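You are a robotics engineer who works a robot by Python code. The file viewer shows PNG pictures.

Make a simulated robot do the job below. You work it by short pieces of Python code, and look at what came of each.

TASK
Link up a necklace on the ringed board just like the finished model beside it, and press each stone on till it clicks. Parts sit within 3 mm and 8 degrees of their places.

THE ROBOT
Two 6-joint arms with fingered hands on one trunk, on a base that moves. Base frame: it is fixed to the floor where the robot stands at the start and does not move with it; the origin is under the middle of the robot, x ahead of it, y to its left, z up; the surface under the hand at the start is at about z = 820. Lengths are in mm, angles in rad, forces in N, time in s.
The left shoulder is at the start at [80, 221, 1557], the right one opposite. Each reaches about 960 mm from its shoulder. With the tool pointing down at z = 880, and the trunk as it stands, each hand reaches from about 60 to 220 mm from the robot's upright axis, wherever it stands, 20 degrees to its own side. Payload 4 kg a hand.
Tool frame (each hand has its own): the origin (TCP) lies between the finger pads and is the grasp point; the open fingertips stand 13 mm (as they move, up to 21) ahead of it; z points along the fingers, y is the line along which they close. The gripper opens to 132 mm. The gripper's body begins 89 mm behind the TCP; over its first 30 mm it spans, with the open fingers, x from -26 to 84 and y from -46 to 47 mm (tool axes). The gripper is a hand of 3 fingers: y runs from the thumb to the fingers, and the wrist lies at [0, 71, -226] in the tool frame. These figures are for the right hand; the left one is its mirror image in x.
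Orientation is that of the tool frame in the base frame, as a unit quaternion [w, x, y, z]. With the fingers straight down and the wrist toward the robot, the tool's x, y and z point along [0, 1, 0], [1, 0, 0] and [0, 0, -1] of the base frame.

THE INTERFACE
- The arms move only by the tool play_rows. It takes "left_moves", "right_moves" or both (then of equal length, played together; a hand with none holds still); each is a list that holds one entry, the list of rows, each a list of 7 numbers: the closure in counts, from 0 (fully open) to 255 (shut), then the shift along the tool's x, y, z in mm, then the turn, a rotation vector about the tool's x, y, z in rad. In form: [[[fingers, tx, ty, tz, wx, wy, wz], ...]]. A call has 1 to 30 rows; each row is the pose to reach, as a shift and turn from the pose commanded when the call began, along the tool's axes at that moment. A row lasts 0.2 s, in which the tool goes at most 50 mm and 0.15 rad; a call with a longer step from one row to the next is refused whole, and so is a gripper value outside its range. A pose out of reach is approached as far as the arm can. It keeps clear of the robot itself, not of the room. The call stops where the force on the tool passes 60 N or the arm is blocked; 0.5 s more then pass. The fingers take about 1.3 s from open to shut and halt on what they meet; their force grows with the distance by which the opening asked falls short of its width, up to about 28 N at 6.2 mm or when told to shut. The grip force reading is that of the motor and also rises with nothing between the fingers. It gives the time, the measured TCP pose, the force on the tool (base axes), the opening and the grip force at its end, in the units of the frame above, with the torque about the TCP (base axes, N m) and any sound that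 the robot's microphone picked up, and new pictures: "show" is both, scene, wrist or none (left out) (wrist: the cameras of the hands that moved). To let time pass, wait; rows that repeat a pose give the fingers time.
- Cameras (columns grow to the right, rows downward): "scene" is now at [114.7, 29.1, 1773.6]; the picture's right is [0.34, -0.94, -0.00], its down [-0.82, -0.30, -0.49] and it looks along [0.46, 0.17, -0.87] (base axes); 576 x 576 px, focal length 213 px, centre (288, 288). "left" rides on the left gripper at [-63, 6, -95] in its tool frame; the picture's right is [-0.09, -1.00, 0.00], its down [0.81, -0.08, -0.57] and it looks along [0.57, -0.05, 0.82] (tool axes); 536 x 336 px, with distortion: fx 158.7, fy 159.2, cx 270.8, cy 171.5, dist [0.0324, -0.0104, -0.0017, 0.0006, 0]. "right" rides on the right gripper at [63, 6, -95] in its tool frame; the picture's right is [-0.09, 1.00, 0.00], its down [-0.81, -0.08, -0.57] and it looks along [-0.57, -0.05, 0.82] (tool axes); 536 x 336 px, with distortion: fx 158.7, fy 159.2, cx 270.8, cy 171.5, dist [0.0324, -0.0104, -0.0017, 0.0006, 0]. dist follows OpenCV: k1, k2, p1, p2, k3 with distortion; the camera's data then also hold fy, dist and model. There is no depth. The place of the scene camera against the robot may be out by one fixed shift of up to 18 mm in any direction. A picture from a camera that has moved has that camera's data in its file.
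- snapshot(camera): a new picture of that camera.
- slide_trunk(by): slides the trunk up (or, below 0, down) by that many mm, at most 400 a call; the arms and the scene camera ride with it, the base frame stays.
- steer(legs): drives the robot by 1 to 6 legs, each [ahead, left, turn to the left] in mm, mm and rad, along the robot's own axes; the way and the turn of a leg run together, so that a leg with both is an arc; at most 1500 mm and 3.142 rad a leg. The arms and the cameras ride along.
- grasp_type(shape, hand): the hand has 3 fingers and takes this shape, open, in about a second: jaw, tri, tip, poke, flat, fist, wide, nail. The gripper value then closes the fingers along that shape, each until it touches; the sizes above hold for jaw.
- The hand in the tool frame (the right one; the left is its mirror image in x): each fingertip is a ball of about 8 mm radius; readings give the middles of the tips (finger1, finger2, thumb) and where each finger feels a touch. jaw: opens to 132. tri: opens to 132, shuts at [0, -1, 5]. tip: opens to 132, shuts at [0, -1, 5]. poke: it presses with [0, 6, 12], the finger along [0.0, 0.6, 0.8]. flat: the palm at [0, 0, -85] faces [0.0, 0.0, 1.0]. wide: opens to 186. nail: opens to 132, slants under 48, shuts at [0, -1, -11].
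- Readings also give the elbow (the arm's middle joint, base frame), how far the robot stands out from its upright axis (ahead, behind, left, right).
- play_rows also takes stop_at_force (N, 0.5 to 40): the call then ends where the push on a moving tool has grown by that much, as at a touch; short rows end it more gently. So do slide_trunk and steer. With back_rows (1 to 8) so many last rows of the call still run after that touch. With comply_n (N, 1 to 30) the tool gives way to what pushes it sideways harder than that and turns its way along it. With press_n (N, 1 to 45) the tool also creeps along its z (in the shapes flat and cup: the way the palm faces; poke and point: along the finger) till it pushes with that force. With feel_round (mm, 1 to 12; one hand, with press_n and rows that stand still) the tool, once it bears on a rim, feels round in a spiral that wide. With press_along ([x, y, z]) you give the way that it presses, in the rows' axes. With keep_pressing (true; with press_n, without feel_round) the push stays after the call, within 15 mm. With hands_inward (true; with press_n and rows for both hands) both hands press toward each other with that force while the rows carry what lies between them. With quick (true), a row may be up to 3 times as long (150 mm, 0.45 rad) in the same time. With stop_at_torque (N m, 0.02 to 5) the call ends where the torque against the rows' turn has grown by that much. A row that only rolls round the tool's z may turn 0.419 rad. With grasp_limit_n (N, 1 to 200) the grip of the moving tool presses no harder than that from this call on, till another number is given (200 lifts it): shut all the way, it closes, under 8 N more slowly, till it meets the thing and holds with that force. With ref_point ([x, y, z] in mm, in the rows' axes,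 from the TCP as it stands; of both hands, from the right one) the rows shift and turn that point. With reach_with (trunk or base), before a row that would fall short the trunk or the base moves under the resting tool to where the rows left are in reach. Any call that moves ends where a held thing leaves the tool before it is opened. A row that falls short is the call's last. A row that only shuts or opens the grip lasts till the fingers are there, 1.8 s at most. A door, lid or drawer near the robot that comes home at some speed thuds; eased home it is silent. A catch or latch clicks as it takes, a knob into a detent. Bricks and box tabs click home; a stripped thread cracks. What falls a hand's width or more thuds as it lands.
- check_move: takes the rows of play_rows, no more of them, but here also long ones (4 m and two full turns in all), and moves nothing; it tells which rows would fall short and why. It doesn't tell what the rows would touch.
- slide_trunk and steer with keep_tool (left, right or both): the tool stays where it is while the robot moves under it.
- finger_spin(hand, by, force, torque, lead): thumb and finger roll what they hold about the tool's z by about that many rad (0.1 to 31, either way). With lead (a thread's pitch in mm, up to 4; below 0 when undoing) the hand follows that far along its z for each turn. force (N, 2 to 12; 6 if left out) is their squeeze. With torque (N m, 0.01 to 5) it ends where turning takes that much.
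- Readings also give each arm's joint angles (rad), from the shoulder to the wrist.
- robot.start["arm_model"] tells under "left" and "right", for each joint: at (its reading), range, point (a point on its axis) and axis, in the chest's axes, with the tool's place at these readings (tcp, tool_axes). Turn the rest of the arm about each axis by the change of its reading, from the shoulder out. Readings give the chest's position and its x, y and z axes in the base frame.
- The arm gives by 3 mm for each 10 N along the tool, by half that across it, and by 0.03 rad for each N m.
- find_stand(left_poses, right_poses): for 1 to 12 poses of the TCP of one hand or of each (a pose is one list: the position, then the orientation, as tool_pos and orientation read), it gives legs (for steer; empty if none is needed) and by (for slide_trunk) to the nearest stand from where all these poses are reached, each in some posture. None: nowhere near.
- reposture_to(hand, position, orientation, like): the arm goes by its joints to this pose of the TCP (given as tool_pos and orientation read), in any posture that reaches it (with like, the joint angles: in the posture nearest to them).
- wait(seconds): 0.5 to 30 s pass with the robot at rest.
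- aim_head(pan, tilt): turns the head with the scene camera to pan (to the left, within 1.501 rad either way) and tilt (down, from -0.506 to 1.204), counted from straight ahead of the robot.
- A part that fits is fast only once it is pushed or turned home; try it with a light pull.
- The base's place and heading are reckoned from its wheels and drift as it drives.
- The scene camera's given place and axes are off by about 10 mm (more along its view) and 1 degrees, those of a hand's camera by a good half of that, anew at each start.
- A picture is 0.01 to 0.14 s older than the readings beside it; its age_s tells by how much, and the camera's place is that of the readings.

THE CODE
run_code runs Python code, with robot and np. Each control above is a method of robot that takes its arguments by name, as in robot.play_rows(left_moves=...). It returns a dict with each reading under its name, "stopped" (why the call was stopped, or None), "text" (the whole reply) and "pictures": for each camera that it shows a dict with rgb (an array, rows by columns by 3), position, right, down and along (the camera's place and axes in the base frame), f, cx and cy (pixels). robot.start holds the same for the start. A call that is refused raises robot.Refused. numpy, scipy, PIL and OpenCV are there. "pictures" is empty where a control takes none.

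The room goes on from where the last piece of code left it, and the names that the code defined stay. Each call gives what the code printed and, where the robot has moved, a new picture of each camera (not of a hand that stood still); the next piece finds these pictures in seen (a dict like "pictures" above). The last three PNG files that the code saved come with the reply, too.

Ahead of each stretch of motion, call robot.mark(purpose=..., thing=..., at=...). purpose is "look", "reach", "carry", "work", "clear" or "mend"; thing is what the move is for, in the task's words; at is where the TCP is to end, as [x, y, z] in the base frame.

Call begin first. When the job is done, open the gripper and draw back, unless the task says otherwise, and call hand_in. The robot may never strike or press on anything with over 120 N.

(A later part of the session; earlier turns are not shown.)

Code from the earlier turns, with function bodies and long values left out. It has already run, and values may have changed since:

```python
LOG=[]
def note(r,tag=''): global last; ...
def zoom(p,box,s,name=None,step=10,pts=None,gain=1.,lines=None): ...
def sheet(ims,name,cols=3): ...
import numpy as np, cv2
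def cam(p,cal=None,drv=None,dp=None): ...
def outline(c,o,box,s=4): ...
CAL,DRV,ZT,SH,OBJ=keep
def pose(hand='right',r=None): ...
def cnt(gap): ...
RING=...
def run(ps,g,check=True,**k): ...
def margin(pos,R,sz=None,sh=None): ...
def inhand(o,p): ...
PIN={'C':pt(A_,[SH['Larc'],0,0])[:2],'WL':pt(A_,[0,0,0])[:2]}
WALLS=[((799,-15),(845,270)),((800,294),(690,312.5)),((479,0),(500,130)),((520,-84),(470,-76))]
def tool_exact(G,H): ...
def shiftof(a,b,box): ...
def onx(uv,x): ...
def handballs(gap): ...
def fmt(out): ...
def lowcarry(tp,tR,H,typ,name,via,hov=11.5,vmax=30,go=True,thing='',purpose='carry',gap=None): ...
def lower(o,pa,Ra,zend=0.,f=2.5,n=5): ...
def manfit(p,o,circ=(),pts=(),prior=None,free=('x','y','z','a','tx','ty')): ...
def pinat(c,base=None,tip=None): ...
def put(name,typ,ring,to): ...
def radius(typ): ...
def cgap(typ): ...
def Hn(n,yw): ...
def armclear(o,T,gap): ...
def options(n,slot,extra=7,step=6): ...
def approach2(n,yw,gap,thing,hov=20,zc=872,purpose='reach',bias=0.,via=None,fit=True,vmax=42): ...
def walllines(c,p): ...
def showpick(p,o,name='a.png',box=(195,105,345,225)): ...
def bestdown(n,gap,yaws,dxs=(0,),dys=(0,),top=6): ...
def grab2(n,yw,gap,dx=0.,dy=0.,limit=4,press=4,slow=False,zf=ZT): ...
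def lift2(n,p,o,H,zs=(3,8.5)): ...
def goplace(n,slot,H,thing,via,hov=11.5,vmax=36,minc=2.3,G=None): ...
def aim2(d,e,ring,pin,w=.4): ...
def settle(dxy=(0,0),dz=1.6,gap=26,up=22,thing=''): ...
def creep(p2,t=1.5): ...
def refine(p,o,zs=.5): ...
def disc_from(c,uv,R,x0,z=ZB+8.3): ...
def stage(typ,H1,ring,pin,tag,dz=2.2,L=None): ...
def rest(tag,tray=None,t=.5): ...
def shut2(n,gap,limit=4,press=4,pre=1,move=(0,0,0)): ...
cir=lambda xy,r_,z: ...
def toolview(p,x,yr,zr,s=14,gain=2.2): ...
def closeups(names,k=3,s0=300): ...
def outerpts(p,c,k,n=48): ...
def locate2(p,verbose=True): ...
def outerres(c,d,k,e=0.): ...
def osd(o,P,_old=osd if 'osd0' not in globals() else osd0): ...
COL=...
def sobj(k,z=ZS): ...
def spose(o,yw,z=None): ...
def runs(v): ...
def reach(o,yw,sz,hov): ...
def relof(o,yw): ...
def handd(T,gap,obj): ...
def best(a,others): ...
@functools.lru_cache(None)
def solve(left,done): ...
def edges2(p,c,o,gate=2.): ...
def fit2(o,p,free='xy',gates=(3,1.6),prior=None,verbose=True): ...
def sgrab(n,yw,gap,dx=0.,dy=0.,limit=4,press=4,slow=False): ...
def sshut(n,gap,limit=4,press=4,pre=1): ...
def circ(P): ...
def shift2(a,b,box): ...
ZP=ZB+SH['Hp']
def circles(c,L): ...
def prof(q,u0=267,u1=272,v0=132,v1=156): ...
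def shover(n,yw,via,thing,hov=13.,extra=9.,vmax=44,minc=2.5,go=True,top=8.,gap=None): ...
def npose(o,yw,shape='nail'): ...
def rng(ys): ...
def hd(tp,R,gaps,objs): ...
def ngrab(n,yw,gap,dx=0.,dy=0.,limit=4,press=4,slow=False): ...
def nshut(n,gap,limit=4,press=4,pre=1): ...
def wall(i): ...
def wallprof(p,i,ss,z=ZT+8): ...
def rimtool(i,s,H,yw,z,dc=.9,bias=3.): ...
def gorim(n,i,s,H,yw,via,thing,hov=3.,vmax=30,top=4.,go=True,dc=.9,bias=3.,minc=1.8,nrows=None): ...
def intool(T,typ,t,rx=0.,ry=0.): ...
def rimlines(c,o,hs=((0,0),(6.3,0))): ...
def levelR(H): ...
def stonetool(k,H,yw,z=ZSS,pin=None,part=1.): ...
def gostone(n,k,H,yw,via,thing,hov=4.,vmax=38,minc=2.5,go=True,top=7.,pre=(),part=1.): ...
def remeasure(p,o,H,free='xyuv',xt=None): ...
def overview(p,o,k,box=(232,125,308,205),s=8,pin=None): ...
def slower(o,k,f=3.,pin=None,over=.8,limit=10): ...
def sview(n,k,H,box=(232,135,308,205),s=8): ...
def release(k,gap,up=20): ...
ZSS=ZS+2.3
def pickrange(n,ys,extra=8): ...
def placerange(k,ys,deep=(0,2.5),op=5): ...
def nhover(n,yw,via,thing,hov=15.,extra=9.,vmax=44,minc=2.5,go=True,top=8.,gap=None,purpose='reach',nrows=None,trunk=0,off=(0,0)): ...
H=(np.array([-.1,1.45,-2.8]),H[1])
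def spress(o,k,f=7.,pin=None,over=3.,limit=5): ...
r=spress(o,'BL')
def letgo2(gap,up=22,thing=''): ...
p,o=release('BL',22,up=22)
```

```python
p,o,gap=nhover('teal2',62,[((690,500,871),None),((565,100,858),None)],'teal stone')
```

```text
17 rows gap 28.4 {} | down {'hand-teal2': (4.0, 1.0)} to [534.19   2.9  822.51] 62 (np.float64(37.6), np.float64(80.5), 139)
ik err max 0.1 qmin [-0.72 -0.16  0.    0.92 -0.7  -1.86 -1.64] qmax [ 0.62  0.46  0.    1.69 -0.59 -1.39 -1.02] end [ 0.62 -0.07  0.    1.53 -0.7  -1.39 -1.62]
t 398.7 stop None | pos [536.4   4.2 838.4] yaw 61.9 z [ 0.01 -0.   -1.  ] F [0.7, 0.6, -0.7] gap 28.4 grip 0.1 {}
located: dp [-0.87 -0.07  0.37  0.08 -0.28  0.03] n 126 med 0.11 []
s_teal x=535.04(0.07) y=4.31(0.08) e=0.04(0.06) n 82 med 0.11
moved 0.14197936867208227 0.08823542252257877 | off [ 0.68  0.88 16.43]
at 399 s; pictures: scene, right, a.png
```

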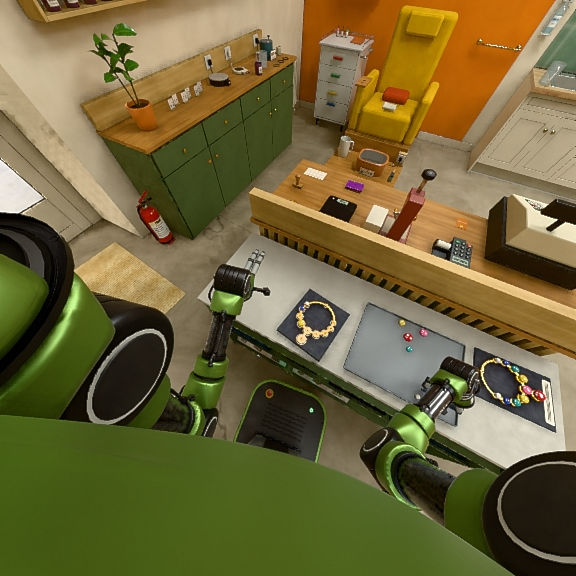

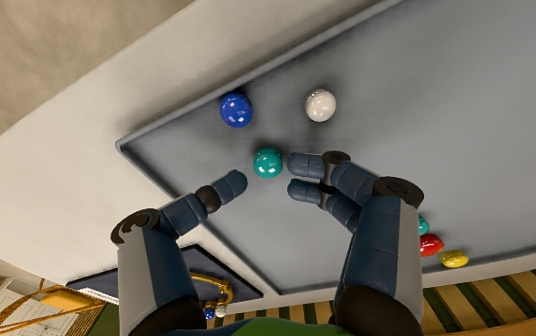

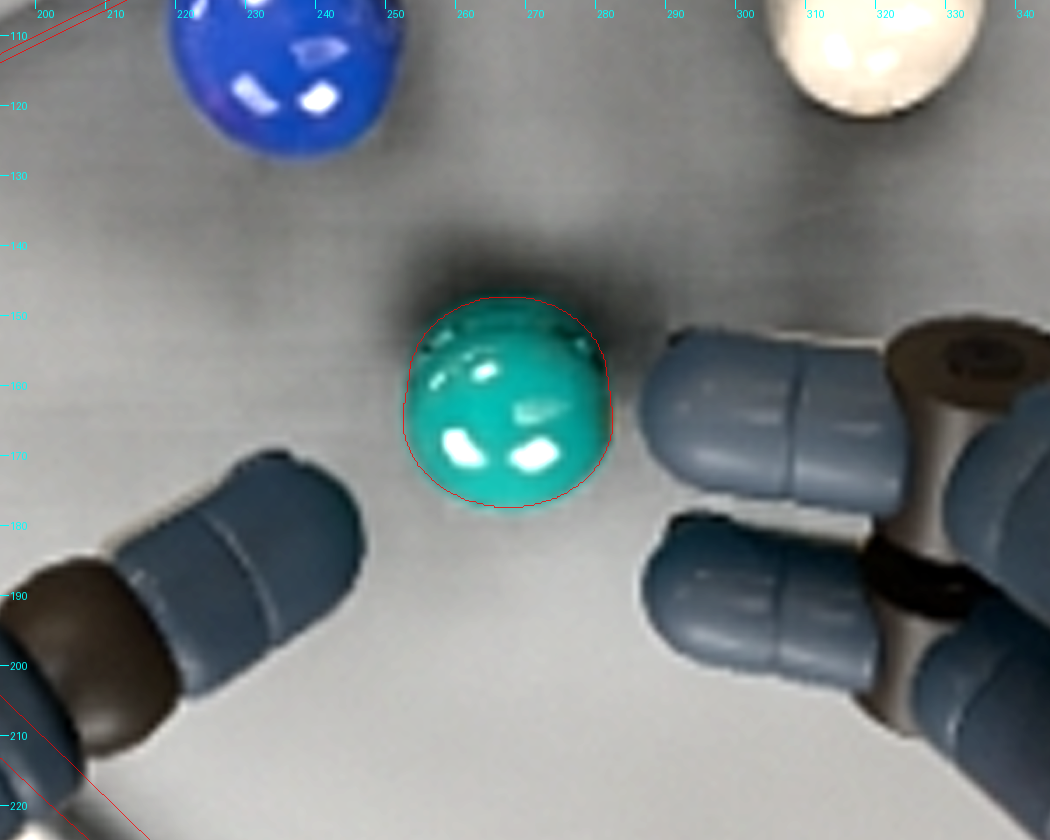

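```python
pW=p
for n in ('blue2','white2'):
    o_=fit2(dict(OBJ[n],e=0.),pW,free='xye',prior=dict(e=(0,.3))); print(n,o_['x']-OBJ[n]['x'],o_['y']-OBJ[n]['y']); OBJ[n]=o_
wallprof(pW,2,[-50,-25,35,80,110])
c=cam(pW,dp=pW['dp']); zoom(pW,(205,75,275,135),14,'m.png',gain=1.2,lines=outline(c,OBJ['blue2'],(205,75,275,135))+walllines(c,pW))
p,o,H=ngrab('teal2',62,gap,limit=5,press=3)
```

```text
s_blue x=489.53(0.06) y=9.63(0.06) e=-0.13(0.06) n 85 med 0.12
blue2 0.02823821305190677 0.297010682098346
s_white x=516.90(0.08) y=56.68(0.07) e=-0.31(0.07) n 81 med 0.20
white2 0.7772473969628209 2.0123872954950315
s -50 at [471. -49.] uv [150. 134.]
  grey [145 144 144 143 142 142 140 137 133 129 124 116 104  98 134 137 124  91  83  93 106 124 132]
  r-b  [ 2  2  2  1  2  2  2  2  2  2  1  0 -1  1  3  5  7 13 18 19 20 23 24]
s -25 at [475. -25.] uv [179. 119.]
  grey [126 124 124 123 121 120 117 113 108 101  96  88  79  84 123 129 118  85  80  89  98 116 123]
  r-b  [ 2  2  2  2  2  2  3  3  2  1  1  0  1  3  4  4  7 13 17 18 19 21 22]
s 35 at [485.  35.] uv [263.  77.]
  grey [111 110 107 105 103 102  99  96  90  81  77  69  61  77 114 121 110  72  71  79  94 109 116]
  r-b  [ 2  2  1  1  1  1  1  2  2  0  0 -1  0  3  5  6  9 13 15 16 18 20 21]
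s 80 at [492.  79.] uv [344.  34.]
  grey [114 112 112 110 108 106 103  99  94  86  78  71  62  86 116 119 106  65  67  77  96  94  87]
  r-b  [ 5  5  5  4  4  4  4  4  5  3  0 -1  1  3  5  6  9 14 15 15 18 17 15]
s 110 at [497. 109.] uv [412.  -1.]
  grey [122 122 122 121 119 117 114 109  94  80  66  51  28  23  14   0   0   0   0   0   0   0   0]
  r-b  [ 3  3  3  2  2  2  2  2  2  1  0 -1  0  0  0  0  0  0  0  0  0  0  0]
  d    [-10  -9  -8  -7  -6  -5  -4  -3  -2  -1   0   1   2   3   4   5   6   7   8   9  10  11  12]
t 399.8 stop None | pos [534.9   2.4 821.2] yaw 61.9 z [ 0.01 -0.   -1.  ] F [1.0, 1.0, 2.5] gap 28.5 grip 0.1 {'right_touch': [None, None, [3.3, -21.5, -2.4]]}
t 401.3 stop None | pos [535.2   2.9 821.2] yaw 61.9 z [ 0.  0. -1.] F [0.7, -0.6, 1.9] gap 16.7 grip 4.8 {'right_touch': [[7.8, 10.6, -8.2], [-7.1, 9.7, -8.0], [0.0, -11.3, -7.9]]}
[[11.6, 15.7, -10.5], [-11.5, 15.1, -11.3], [0.1, -16.9, -12.7]] (array([0.42, 1.32]), np.float64(18.21971185441775))
located: dp [-0.57  0.06  0.66 -0.43  0.95  1.36] n 172 med 0.14 []
s_teal x=535.33(0.09) y=4.38(0.12) e=0.20(0.09) n 50 med 0.20
in hand [-0.46  1.26 -2.43]
t 402.3 stop None | pos [534.8   1.1 831.7] yaw 61.9 z [ 0.  0. -1.] F [0.8, -0.1, -0.5] gap 16.6 grip 5.0 {'right_touch': [[8.0, 11.7, -9.5], [-7.5, 10.1, -7.0], [-0.2, -11.2, -9.9]]}
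[[11.6, 15.7, -10.5], [-11.5, 15.1, -11.3], [-0.3, -17.9, -11.4]] (array([0.43, 0.75]), np.float64(18.6628570044725))
located: dp [-1.01  0.5   0.05 -0.39 -0.49  0.43] n 169 med 0.15 []
s_teal x=534.53(0.09) y=3.32(0.11) n 53 med 0.24
lifted [-0.03  1.05 -2.43]
at 402 s; pictures: scene, right, m.png, a.png
```

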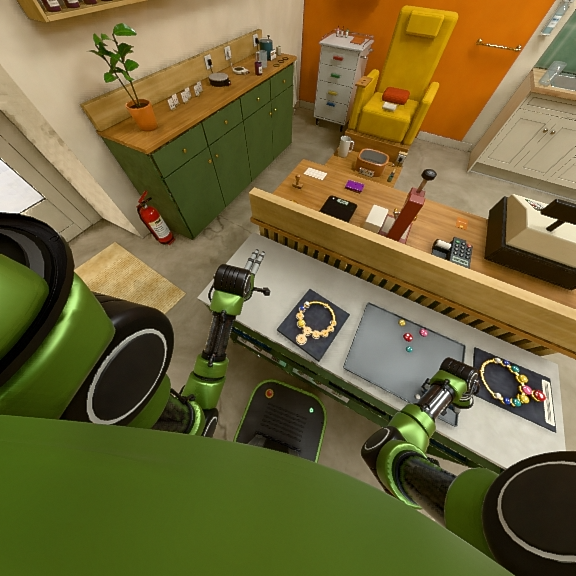

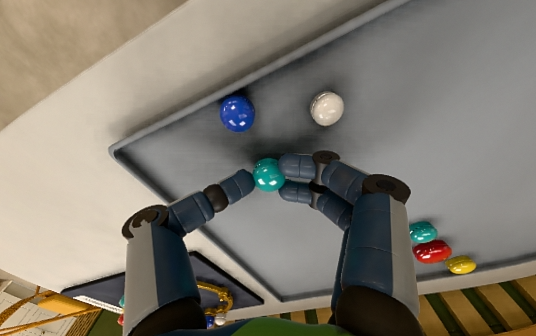

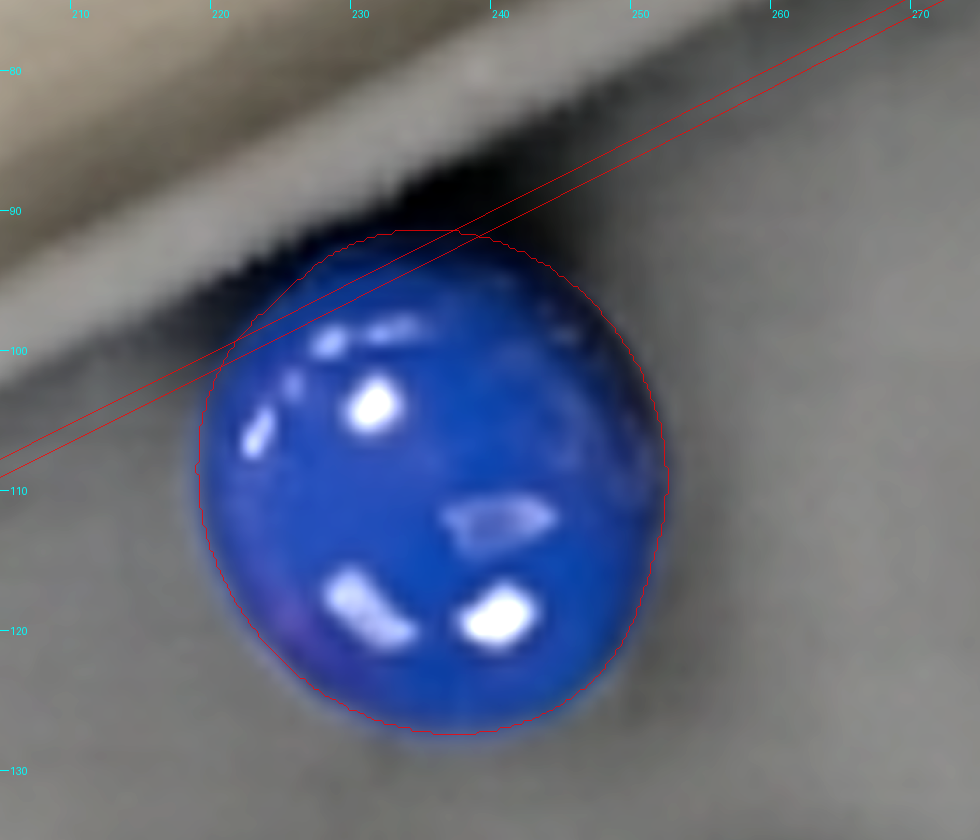

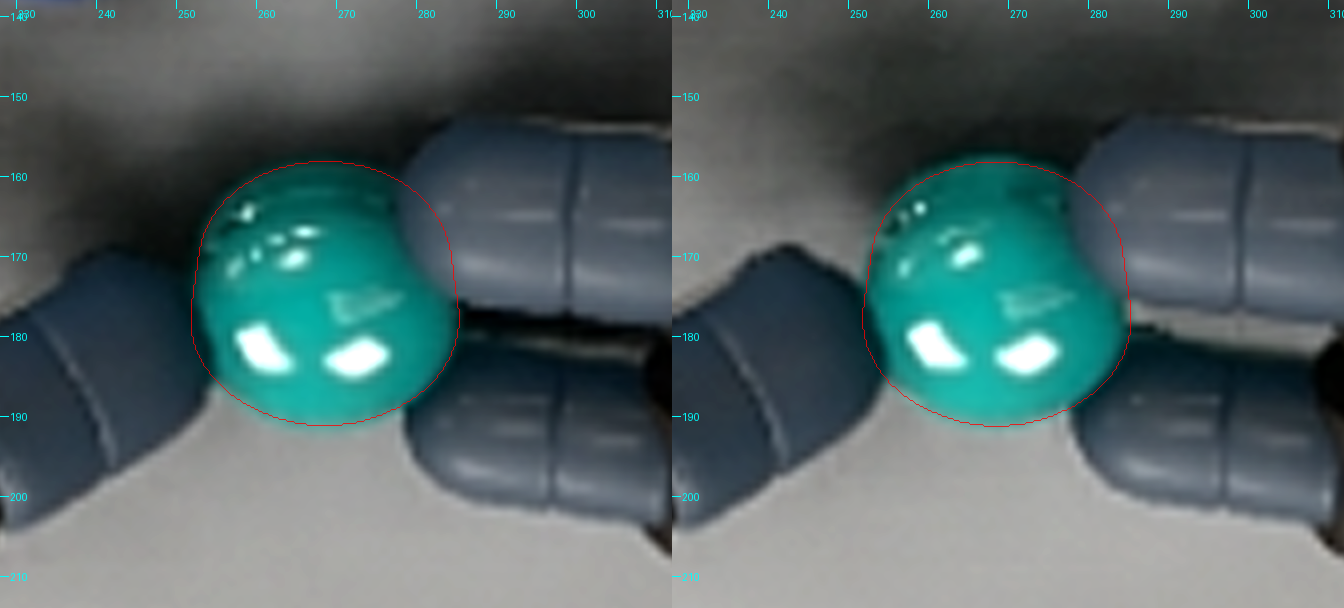

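```python
a_,u_,n_=wall(2); WALLS[2]=(tuple(np.array(WALLS[2][0])+n_*3.2),tuple(np.array(WALLS[2][1])+n_*3.2)); print(WALLS)
pL=LOG[-1]; H=(np.array([.1,1.15,-2.4]),H[1])
p,o=gorim('teal2',1,172,H,98,[((570,80,833),None),((610,230,836),None)],'teal stone',hov=9,top=0.,vmax=36,bias=1.)
box=(240,148,300,200); sheet([zoom(pL,box,11,gain=1.3),zoom(p,box,11,gain=1.3)],'a.png')
o1=fit2(dict(o,e=.1),p,free='xy'); print(inhand(o1,p)[0])
```

```text
[((799, -15), (845, 270)), ((800, 294), (690, 312.5)), ((np.float64(475.84095173313744), np.float64(0.5103077969547182)), (np.float64(496.84095173313744), np.float64(130.51030779695472))), ((520, -84), (470, -76))]
12 rows {} to [630.96 323.28 840.11] 98 (np.float64(21.6), np.float64(94.8), 150)
ik err max 0.0 qmin [-0.37 -0.14  0.    1.52 -0.7  -1.62 -1.6 ] qmax [ 0.57 -0.06  0.    1.59 -0.68 -1.39 -1.35] end [-0.37 -0.06  0.    1.52 -0.68 -1.62 -1.35]
t 405.7 stop None | pos [631.8 322.9 838.4] yaw 98.1 z [-0. -0. -1.] F [0.5, 0.1, 0.1] gap 16.2 grip 5.2 {'right_touch': [[7.9, 9.6, -9.3], [-6.1, 10.3, -7.5], [-0.7, -10.9, -9.0]]}
located: dp [-0.36 -0.44  0.43  0.87 -0.1   0.88] n 161 med 0.11 []
stone d 1.7 over rim 7.5 tips [[11.6, 15.7, -10.5], [-11.5, 15.1, -11.3], [-0.3, -17.9, -11.4]]
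s_teal x=631.23(0.07) y=324.26(0.12) n 54 med 0.14
[-0.02  1.22 -2.4 ]
at 406 s; pictures: scene, right, a.png
```

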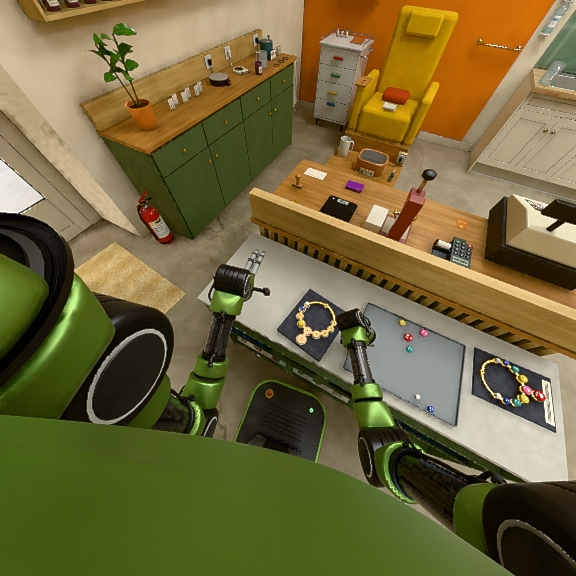

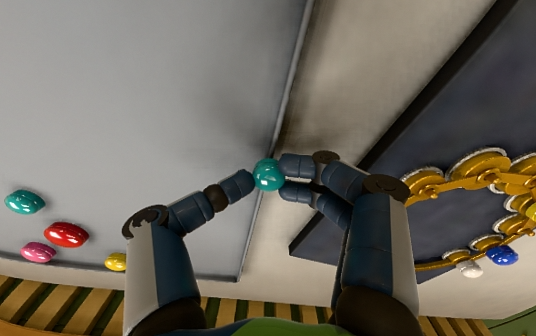

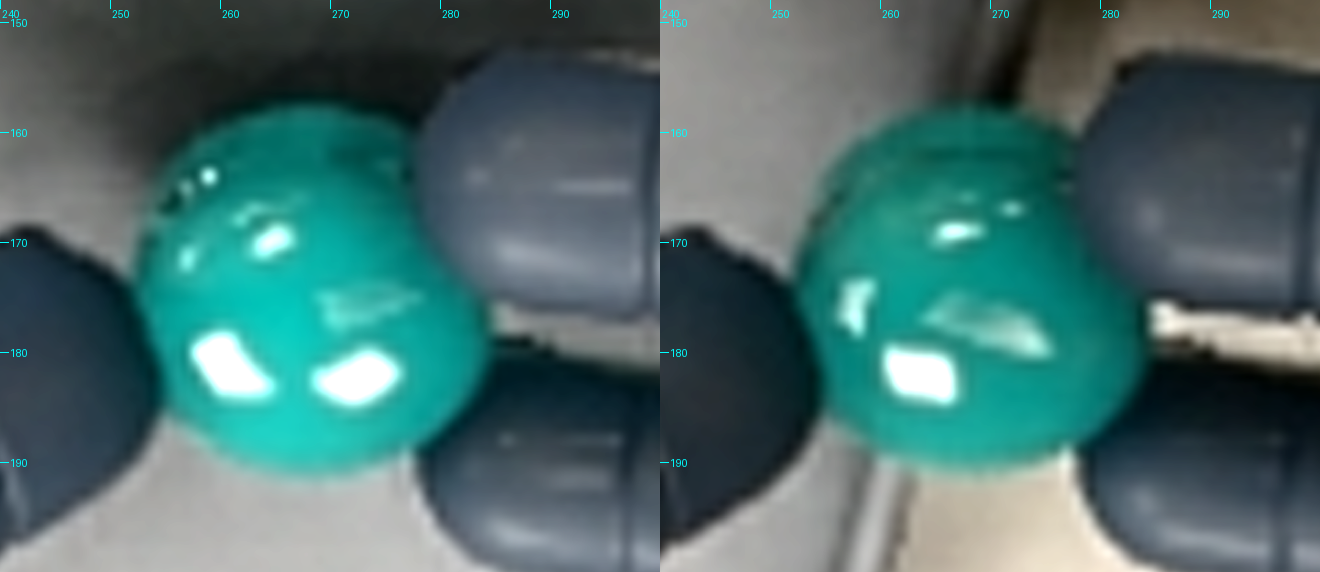

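```python
p,o=gostone('teal2','TL',H,104,[((655,395,857),None),((672,460,863),None),((3,-28,11),'e')],'teal stone',vmax=34,hov=4.5,top=10)
o1,h=remeasure(p,o,H,free='xy')
overview(p,o,'TL',box=(238,135,298,200),s=11); print(RING['TL'],PIN['TL'])
```

```text
11 rows {'held-L1': (5.3, 11.0)} to [679.07 567.42 856.03] 104 (np.float64(16.3), np.float64(113.0), 45)
  seated {} | open {} (np.float64(18.1), np.float64(114.2), 39)
ik err max 0.1 qmin [-0.79 -0.02  0.    0.92 -0.68 -1.76 -1.34] qmax [-0.4   0.44  0.    1.5  -0.59 -1.65 -1.03] end [-0.79  0.44  0.    0.92 -0.59 -1.72 -1.03]
t 408.9 stop None | pos [679.  567.1 855.5] yaw 104.0 z [ 0.01  0.   -1.  ] F [0.3, -0.5, 0.0] gap 16.2 grip 4.5 {'right_touch': [[8.5, 9.9, -8.4], [-7.2, 9.7, -6.6], [-0.6, -10.3, -8.5]]}
located2: dp [ 0.64  0.07 -0.16 -0.36 -0.07  0.01] e -0.15 n 171 med 0.19 ['WL', 'BL', 'TL', 'YL', 'P', 'YR', 'TR', 'BR', 'WR', 'R']
stone off pin [-0.29  0.19] over tip 3.4 tips [[11.6, 15.7, -10.5], [-11.5, 15.1, -11.3], [-0.3, -17.9, -11.4]]
s_teal x=678.91(0.08) y=568.46(0.14) e=0.09(0.10) n 50 med 0.21
in hand [-0.33  0.81 -2.4 ] axis [ 0.  0. -1.] was [ 0.1   1.15 -2.4 ] [ 0.  0. -1.]
[679.02 568.78] [678.7 568.5]
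at 409 s; pictures: scene, right, a.png
```

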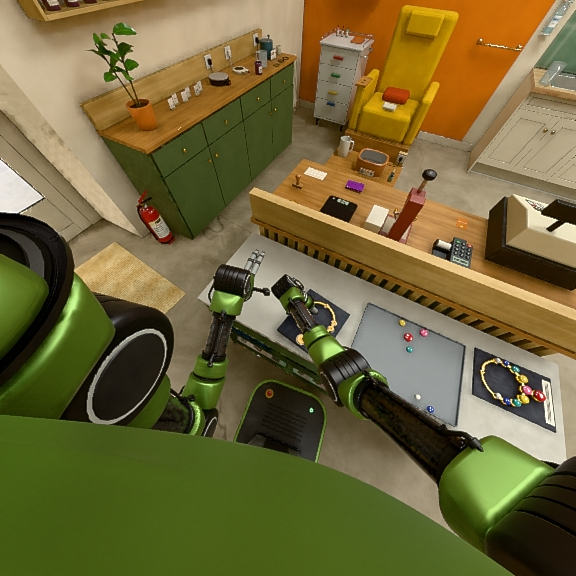

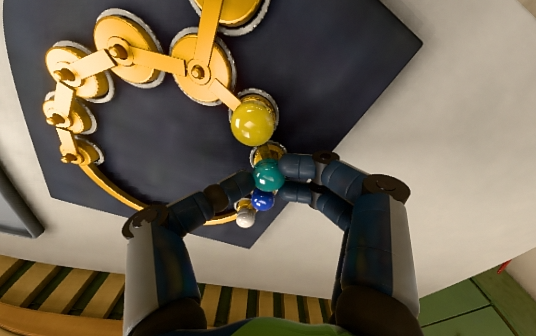

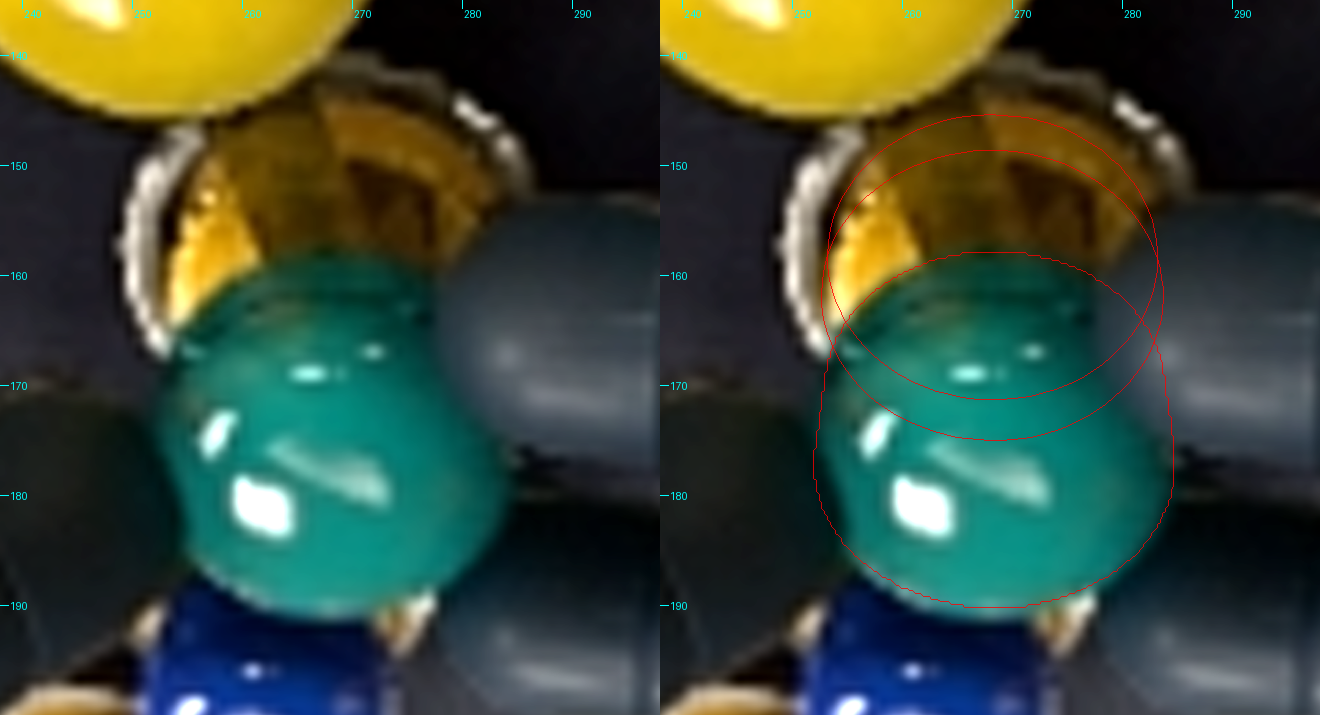

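```python
r=spress(o,'TL',pin=(678.2,568.5)); print(r['right_moment'])
p,o=sview('teal2','TL',H,box=(238,140,298,200),s=11)
```

```text
t 410.6 stop None | pos [679.6 568.2 845.4] yaw 104.0 z [ 0.01  0.   -1.  ] F [0.1, -0.5, 3.1] gap 16.5 grip 5.2 {'right_touch': [[7.9, 10.4, -7.5], [-7.2, 10.4, -7.0], [0.4, -11.1, -10.3]], 'heard': 'snap'}
  >> ['heard: snap']
[0.02, 0.0, -0.01]
located2: dp [-0.27 -1.09  0.4   0.36 -0.64  0.22] e -0.11 n 167 med 0.17 ['WL', 'BL', 'TL', 'YL', 'P', 'YR', 'TR', 'BR', 'WR', 'R']
stone off pin [-0.81  0.3 ] over seat -1.0 tips [[11.6, 15.7, -10.5], [-11.5, 15.1, -11.3], [0.4, -16.8, -12.2]]
at 411 s; pictures: scene, right, a.png
```

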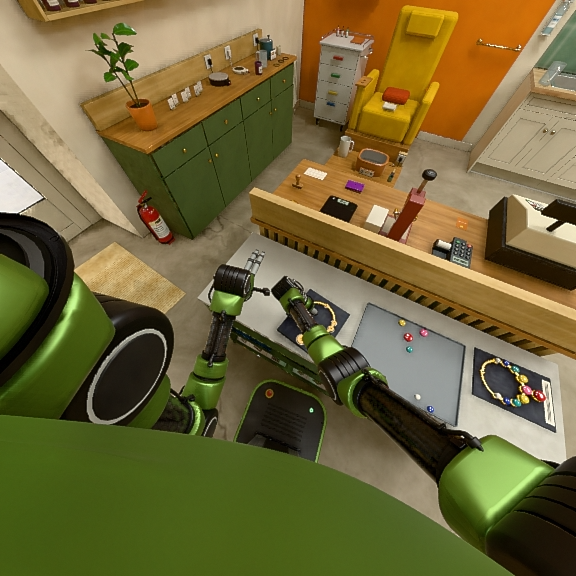

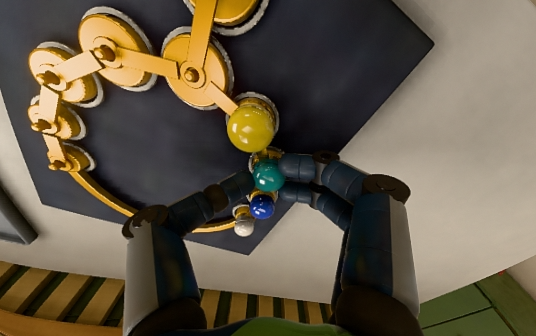

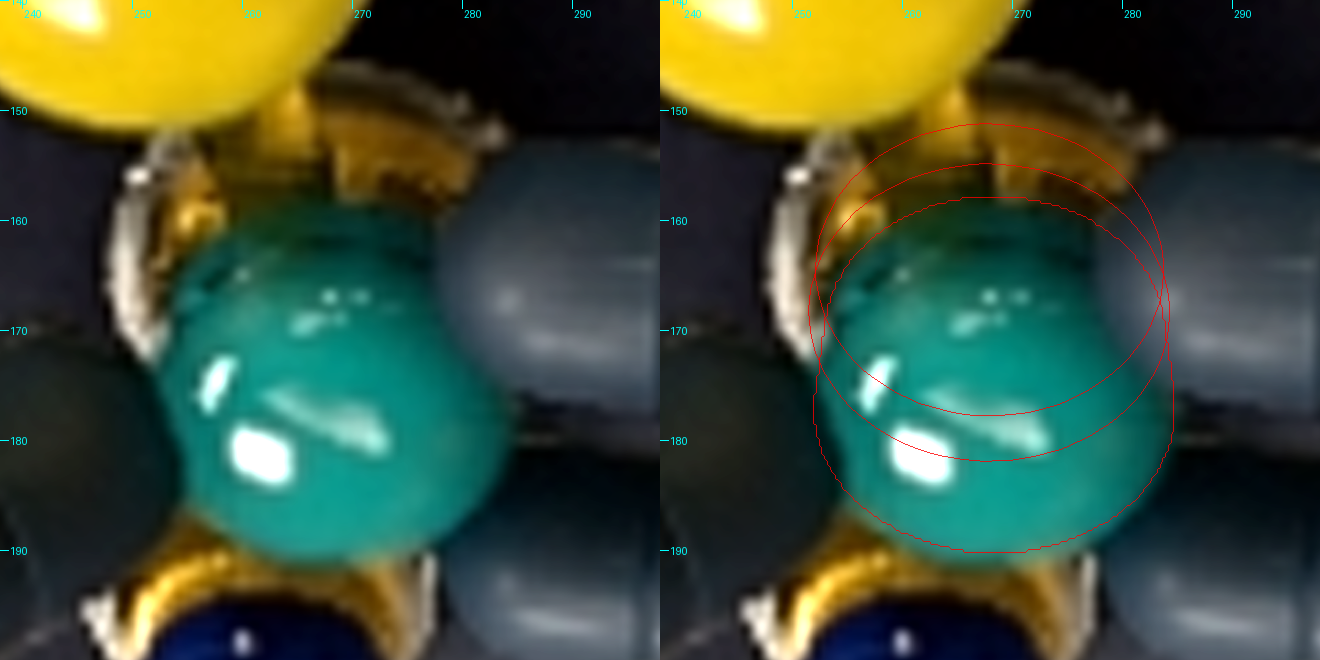

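```python
p,o=release('TL',25,up=22)
pickrange('white2',range(30,110,10)); placerange('WR',range(55,90,5),deep=(0,1.5)); placerange('BR',range(55,85,5),deep=(0,1.5))
```

```text
t 411.9 stop None | pos [677.  568.5 868.5] yaw 104.0 z [ 0.01  0.   -1.  ] F [-0.1, -0.6, 0.7] gap 24.8 grip 0.1 {}
located2: dp [ 0.23 -0.88 -0.26 -0.1  -0.46  0.69] e -0.15 n 200 med 0.16 ['C', 'WL', 'BL', 'TL', 'YL', 'P', 'YR', 'TR', 'BR', 'WR', 'R']
s_teal x=678.50(0.38) y=568.74(0.11) z=848.09(0.62) e=0.21(0.11) n 73 med 0.16
over ZS 0.8926405619358775 off ring [-0.52 -0.03]
   30 [14.6, 108.9, 144.0] {'rim': 4.9}
   40 [20.0, 101.5, 151.0] {}
   50 [25.9, 94.2, 157.0] {'blue2': 5.9}
   60 [32.2, 86.8, 164.0] {'blue2': 4.9}
   70 [38.9, 79.1, 170.0] {}
   80 [45.9, 70.8, 177.0] {}
   90 [53.0, 61.5, 182.0] {}
   100 [59.9, 50.8, 187.0] {'rim': 3.5}
  55 {} | {'arcB': 3.2} |  [1.5, 139.0, 61.0] [-2.2, 137.4, 74.0]
  60 {} | {'arcB': 3.2} |  [2.9, 134.5, 63.0] [-0.7, 132.8, 76.0]
  65 {} | {'arcB': 3.2} |  [4.4, 130.1, 66.0] [0.9, 128.2, 79.0]
  70 {} | {'arcB': 3.2} |  [6.1, 125.8, 69.0] [2.7, 123.8, 82.0]
  75 {} | {'arcB': 3.3, 'L2': 3.7} |  [7.9, 121.5, 72.0] [4.6, 119.5, 85.0]
  80 {} | {'arcB': 3.5, 'L2': 3.0} |  [9.9, 117.3, 75.0] [6.7, 115.2, 89.0]
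  85 {'L2': 3.6} | {'arcB': 3.9, 'L2': 2.4} |  [12.1, 113.2, 79.0] [9.0, 111.0, 92.0]
  55 {'L2': 2.9} | {'L2': 1.5} |  [-1.2, 140.6, 78.0] [-4.7, 139.1, 92.0]
  60 {'L2': 3.5} | {'L2': 2.1, 'L6': 3.9} |  [0.2, 136.0, 80.0] [-3.3, 134.4, 94.0]
  65 {} | {'L2': 2.9, 'L6': 3.1} |  [1.7, 131.6, 83.0] [-1.7, 129.8, 96.0]
  70 {'L6': 3.7} | {'L2': 3.7, 'L6': 2.4} |  [3.4, 127.2, 85.0] [0.1, 125.3, 99.0]
  75 {'L6': 3.1} | {'L6': 1.7} |  [5.2, 122.9, 88.0] [2.1, 120.9, 102.0]
  80 {'L6': 2.6} | {'L6': 1.2} |  [7.3, 118.7, 92.0] [4.2, 116.7, 106.0]
at 412 s; pictures: scene, right, a.png
```

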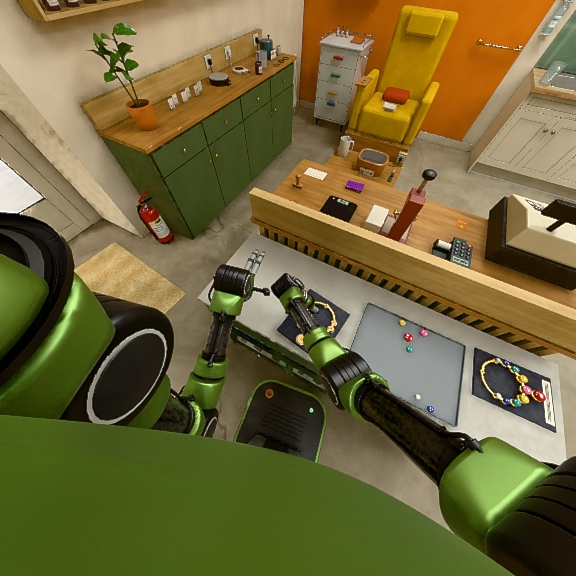

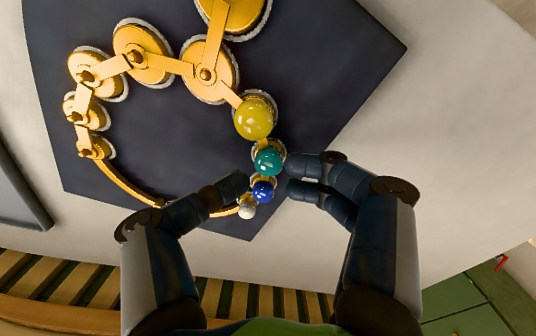

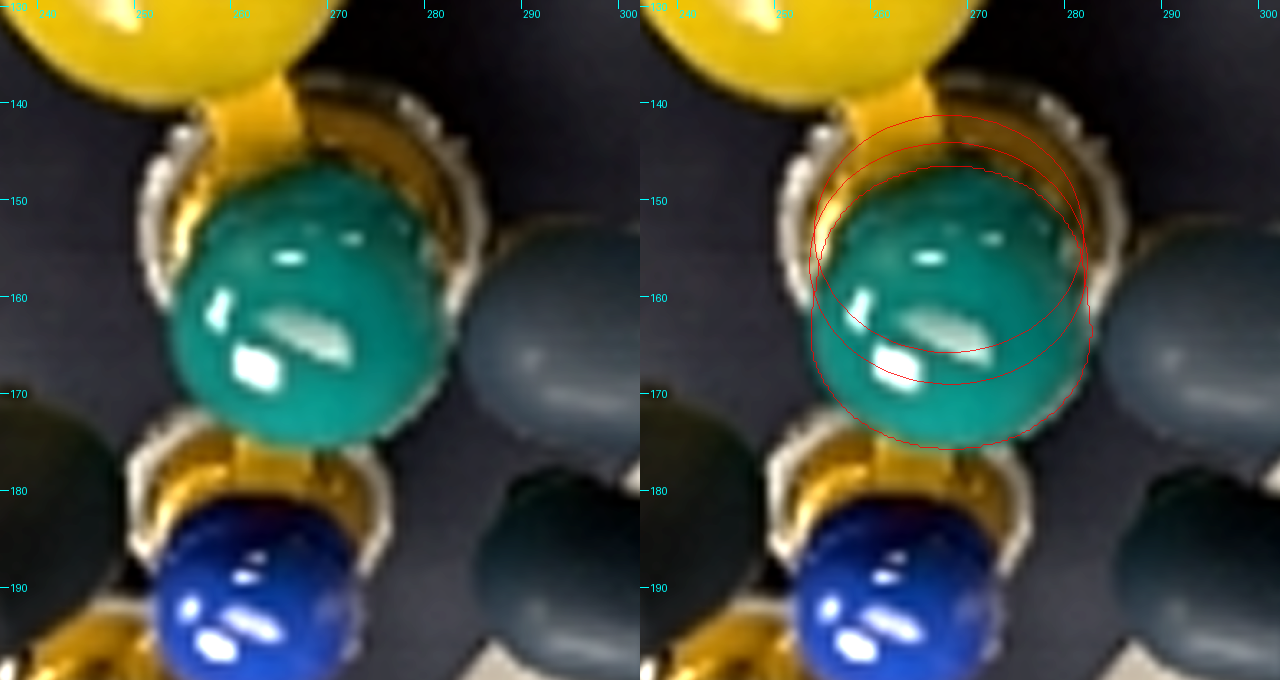

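```python
for sz in (1515,1535,1550):
    print(sz)
    for nm,o_,ys in [('WR',sobj('WR',ZSS),(70,75)),('BR',sobj('BR',ZSS),(70,75)),('TR',sobj('TR',ZSS),(190,195)),('YR',sobj('YR',ZSS),(165,180)),('P',sobj('P',ZSS),(162,)),('R',sobj('R',ZSS),(100,120)),('blue2',OBJ['blue2'],(-10,0,20,80)),('pink',OBJ['pink'],(90,100)),('yel1',OBJ['yel1'],(90,100)),('red',OBJ['red'],(100,120)),('teal1',OBJ['teal1'],(120,140))]:
        print('  ',nm,[(y,[int(v) for v in np.minimum(margin(npose(o_,y)[0],npose(o_,y)[1],sz),margin(npose(o_,y)[0]+[0,0,20],npose(o_,y)[1],sz))]) for y in ys])
```

```text
1515
   WR [(70, [2, 123, 70]), (75, [4, 119, 73])]
   BR [(70, [0, 125, 87]), (75, [1, 120, 90])]
   TR [(190, [63, 17, 174]), (195, [64, 9, 175])]
   YR [(165, [47, 54, 160]), (180, [56, 37, 168])]
   P [(162, [43, 61, 140])]
   R [(100, [3, 115, 105]), (120, [13, 99, 119])]
   blue2 [(-10, [-1, 131, 117]), (0, [2, 122, 122]), (20, [11, 107, 134]), (80, [49, 59, 174])]
   pink [(90, [48, 77, 23]), (100, [53, 67, 31])]
   yel1 [(90, [41, 85, 27]), (100, [46, 76, 36])]
   red [(100, [46, 69, 72]), (120, [58, 48, 86])]
   teal1 [(120, [58, 44, 117]), (140, [67, 17, 125])]
1535
   WR [(70, [5, 125, 56]), (75, [7, 121, 60])]
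   BR [(70, [3, 127, 73]), (75, [4, 122, 76])]
   TR [(190, [66, 18, 158]), (195, [67, 10, 159])]
   YR [(165, [50, 56, 144]), (180, [59, 39, 152])]
   P [(162, [45, 63, 125])]
   R [(100, [6, 117, 90]), (120, [16, 101, 104])]
   blue2 [(-10, [1, 133, 102]), (0, [5, 124, 107]), (20, [14, 109, 118]), (80, [52, 61, 157])]
   pink [(90, [52, 81, 9]), (100, [57, 71, 17])]
   yel1 [(90, [44, 88, 14]), (100, [50, 79, 22])]
   red [(100, [49, 71, 58]), (120, [61, 51, 72])]
   teal1 [(120, [61, 46, 102]), (140, [70, 19, 109])]
1550
   WR [(70, [8, 127, 46]), (75, [10, 122, 49])]
   BR [(70, [5, 128, 62]), (75, [7, 124, 65])]
   TR [(190, [68, 19, 146]), (195, [70, 11, 147])]
   YR [(165, [52, 58, 132]), (180, [61, 41, 140])]
   P [(162, [47, 65, 113])]
   R [(100, [8, 119, 79]), (120, [18, 103, 93])]
   blue2 [(-10, [4, 134, 90]), (0, [7, 126, 95]), (20, [16, 110, 106]), (80, [54, 63, 144])]
   pink [(90, [-9, -9, -1]), (100, [60, 74, 7])]
   yel1 [(90, [47, 91, 3]), (100, [52, 82, 12])]
   red [(100, [51, 74, 47]), (120, [63, 53, 60])]
   teal1 [(120, [63, 48, 90]), (140, [73, 20, 98])]
at 412 s; pictures: none, as the robot has not moved
```

```python
robot.mark(purpose='clear',thing='teal stone',at=list(pose()[0]+[0,0,18]))
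r=note(robot.slide_trunk(by=18))
p,o,gap=nhover('white2',76,[((560,150,862),None)],'white stone')
```

```text
t 412.7 stop None | pos [677.5 567.5 885. ] yaw 104.0 z [ 0.01  0.   -1.  ] F [-0.4, 0.1, 0.6] gap 25.3 grip 0.1 {}
16 rows gap 21.3 {} | down {'hand-white2': (3.8, 1.0)} to [516.41  54.74 822.51] 76 (np.float64(45.4), np.float64(76.4), 158)
ik err max 0.1 qmin [-0.77 -0.24  0.    1.09 -0.7  -1.82 -1.72] qmax [ 0.54  0.35  0.    1.71 -0.61 -1.24 -1.07] end [ 0.54 -0.22  0.    1.62 -0.7  -1.24 -1.7 ]
t 417.0 stop None | pos [515.9  54.1 839.4] yaw 76.0 z [ 0. -0. -1.] F [0.1, -0.3, -0.2] gap 21.2 grip 0.3 {}
located: dp [-0.9   0.26 -0.14 -0.45  0.22  0.43] n 93 med 0.09 []
s_white x=517.53(0.10) y=56.25(0.11) e=-0.99(0.09) n 48 med 0.18
moved 0.6266728676110915 -0.43941559532236596 | off [-1.9   1.01 16.12]
at 417 s; pictures: scene, right, left, a.png
```

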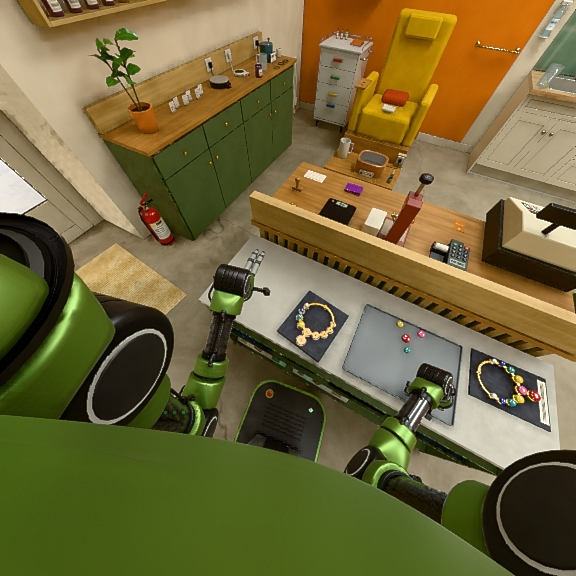

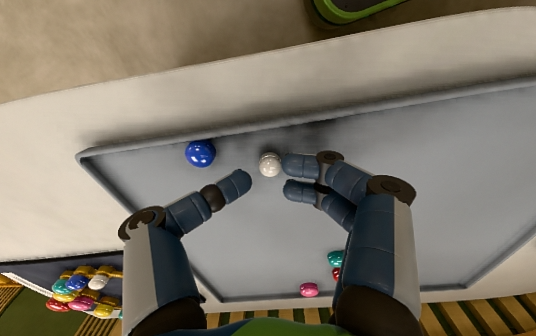

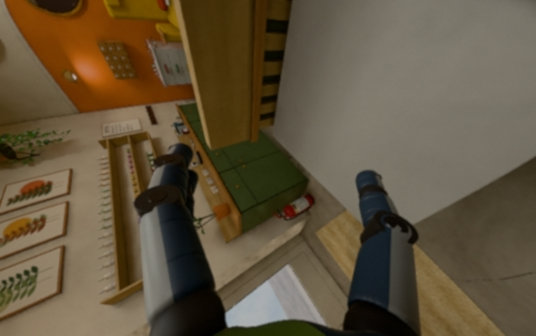

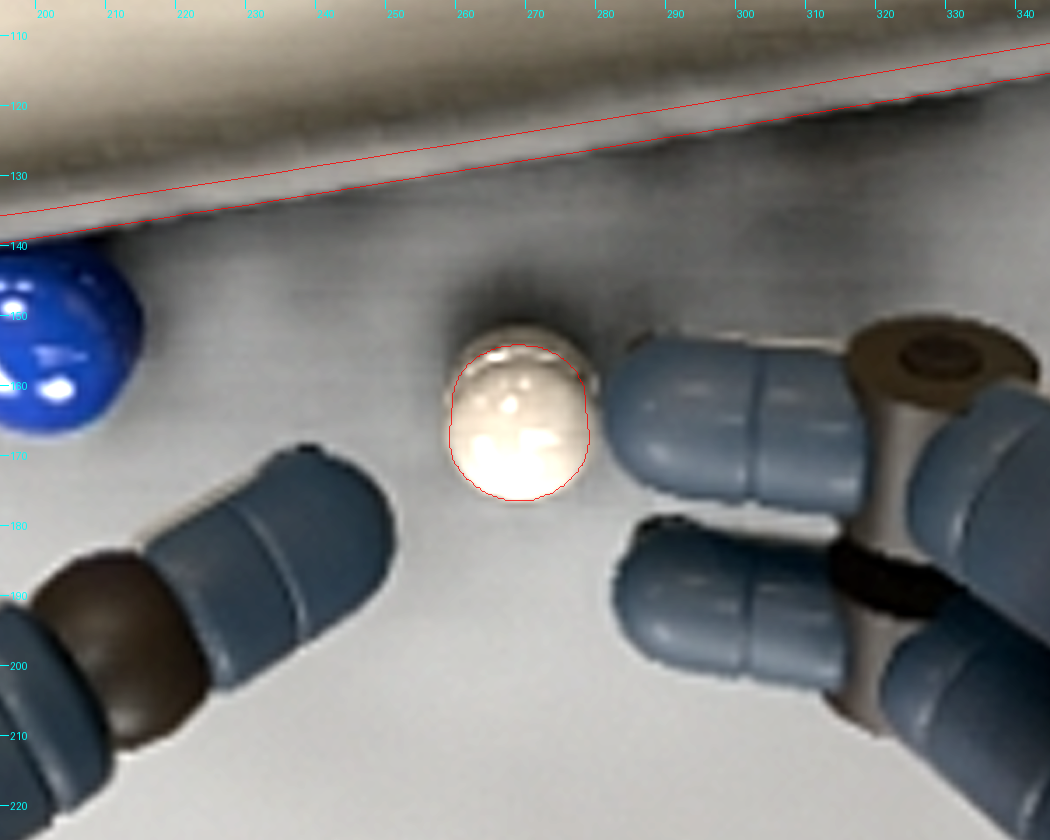

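```python
OBJ['white2'].update(x=516.6,y=56.5,e=0.)
p,o,H=ngrab('white2',76,gap,limit=5,press=3)
```

```text
t 418.2 stop None | pos [516.6  54.7 822.9] yaw 76.0 z [-0.  0. -1.] F [0.4, -1.4, 2.8] gap 21.4 grip 0.0 {'right_touch': [None, None, [-1.3, -17.7, -1.5]]}
t 419.8 stop None | pos [518.3  53.5 823. ] yaw 75.9 z [-0.    0.01 -1.  ] F [-0.1, -0.3, 1.6] gap 9.6 grip 4.7 {'right_touch': [[7.2, 8.3, -8.2], [-7.1, 7.0, -8.0], [0.9, -7.0, -8.9]]}
[[11.9, 12.8, -11.0], [-12.4, 11.7, -11.1], [-0.9, -13.4, -13.0]] (array([0.2 , 2.29]), np.float64(15.727444853234704))
located: dp [-1.12  0.45  0.22 -0.38  1.13 -0.53] n 71 med 0.16 []
s_white x=517.08(0.09) y=56.80(0.16) e=0.07(0.12) n 30 med 0.12
in hand [-0.38  2.01 -2.87]
t 420.7 stop None | pos [517.3  55.2 831.7] yaw 75.9 z [-0.    0.01 -1.  ] F [-0.9, 0.3, -0.8] gap 9.4 grip 4.7 {'right_touch': [[7.1, 7.9, -6.8], [-7.5, 7.1, -8.8], [0.5, -7.5, -9.5]]}
[[11.9, 12.8, -11.0], [-12.4, 11.7, -11.1], [-0.3, -13.8, -12.4]] (array([0.21, 2.06]), np.float64(15.871550624221213))
located: dp [-0.72 -0.07 -0.25 -0.03  0.04  0.15] n 79 med 0.11 []
s_white x=516.85(0.09) y=57.43(0.18) n 29 med 0.12
lifted [-0.1   2.16 -2.86]
at 421 s; pictures: scene, right, a.png
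```

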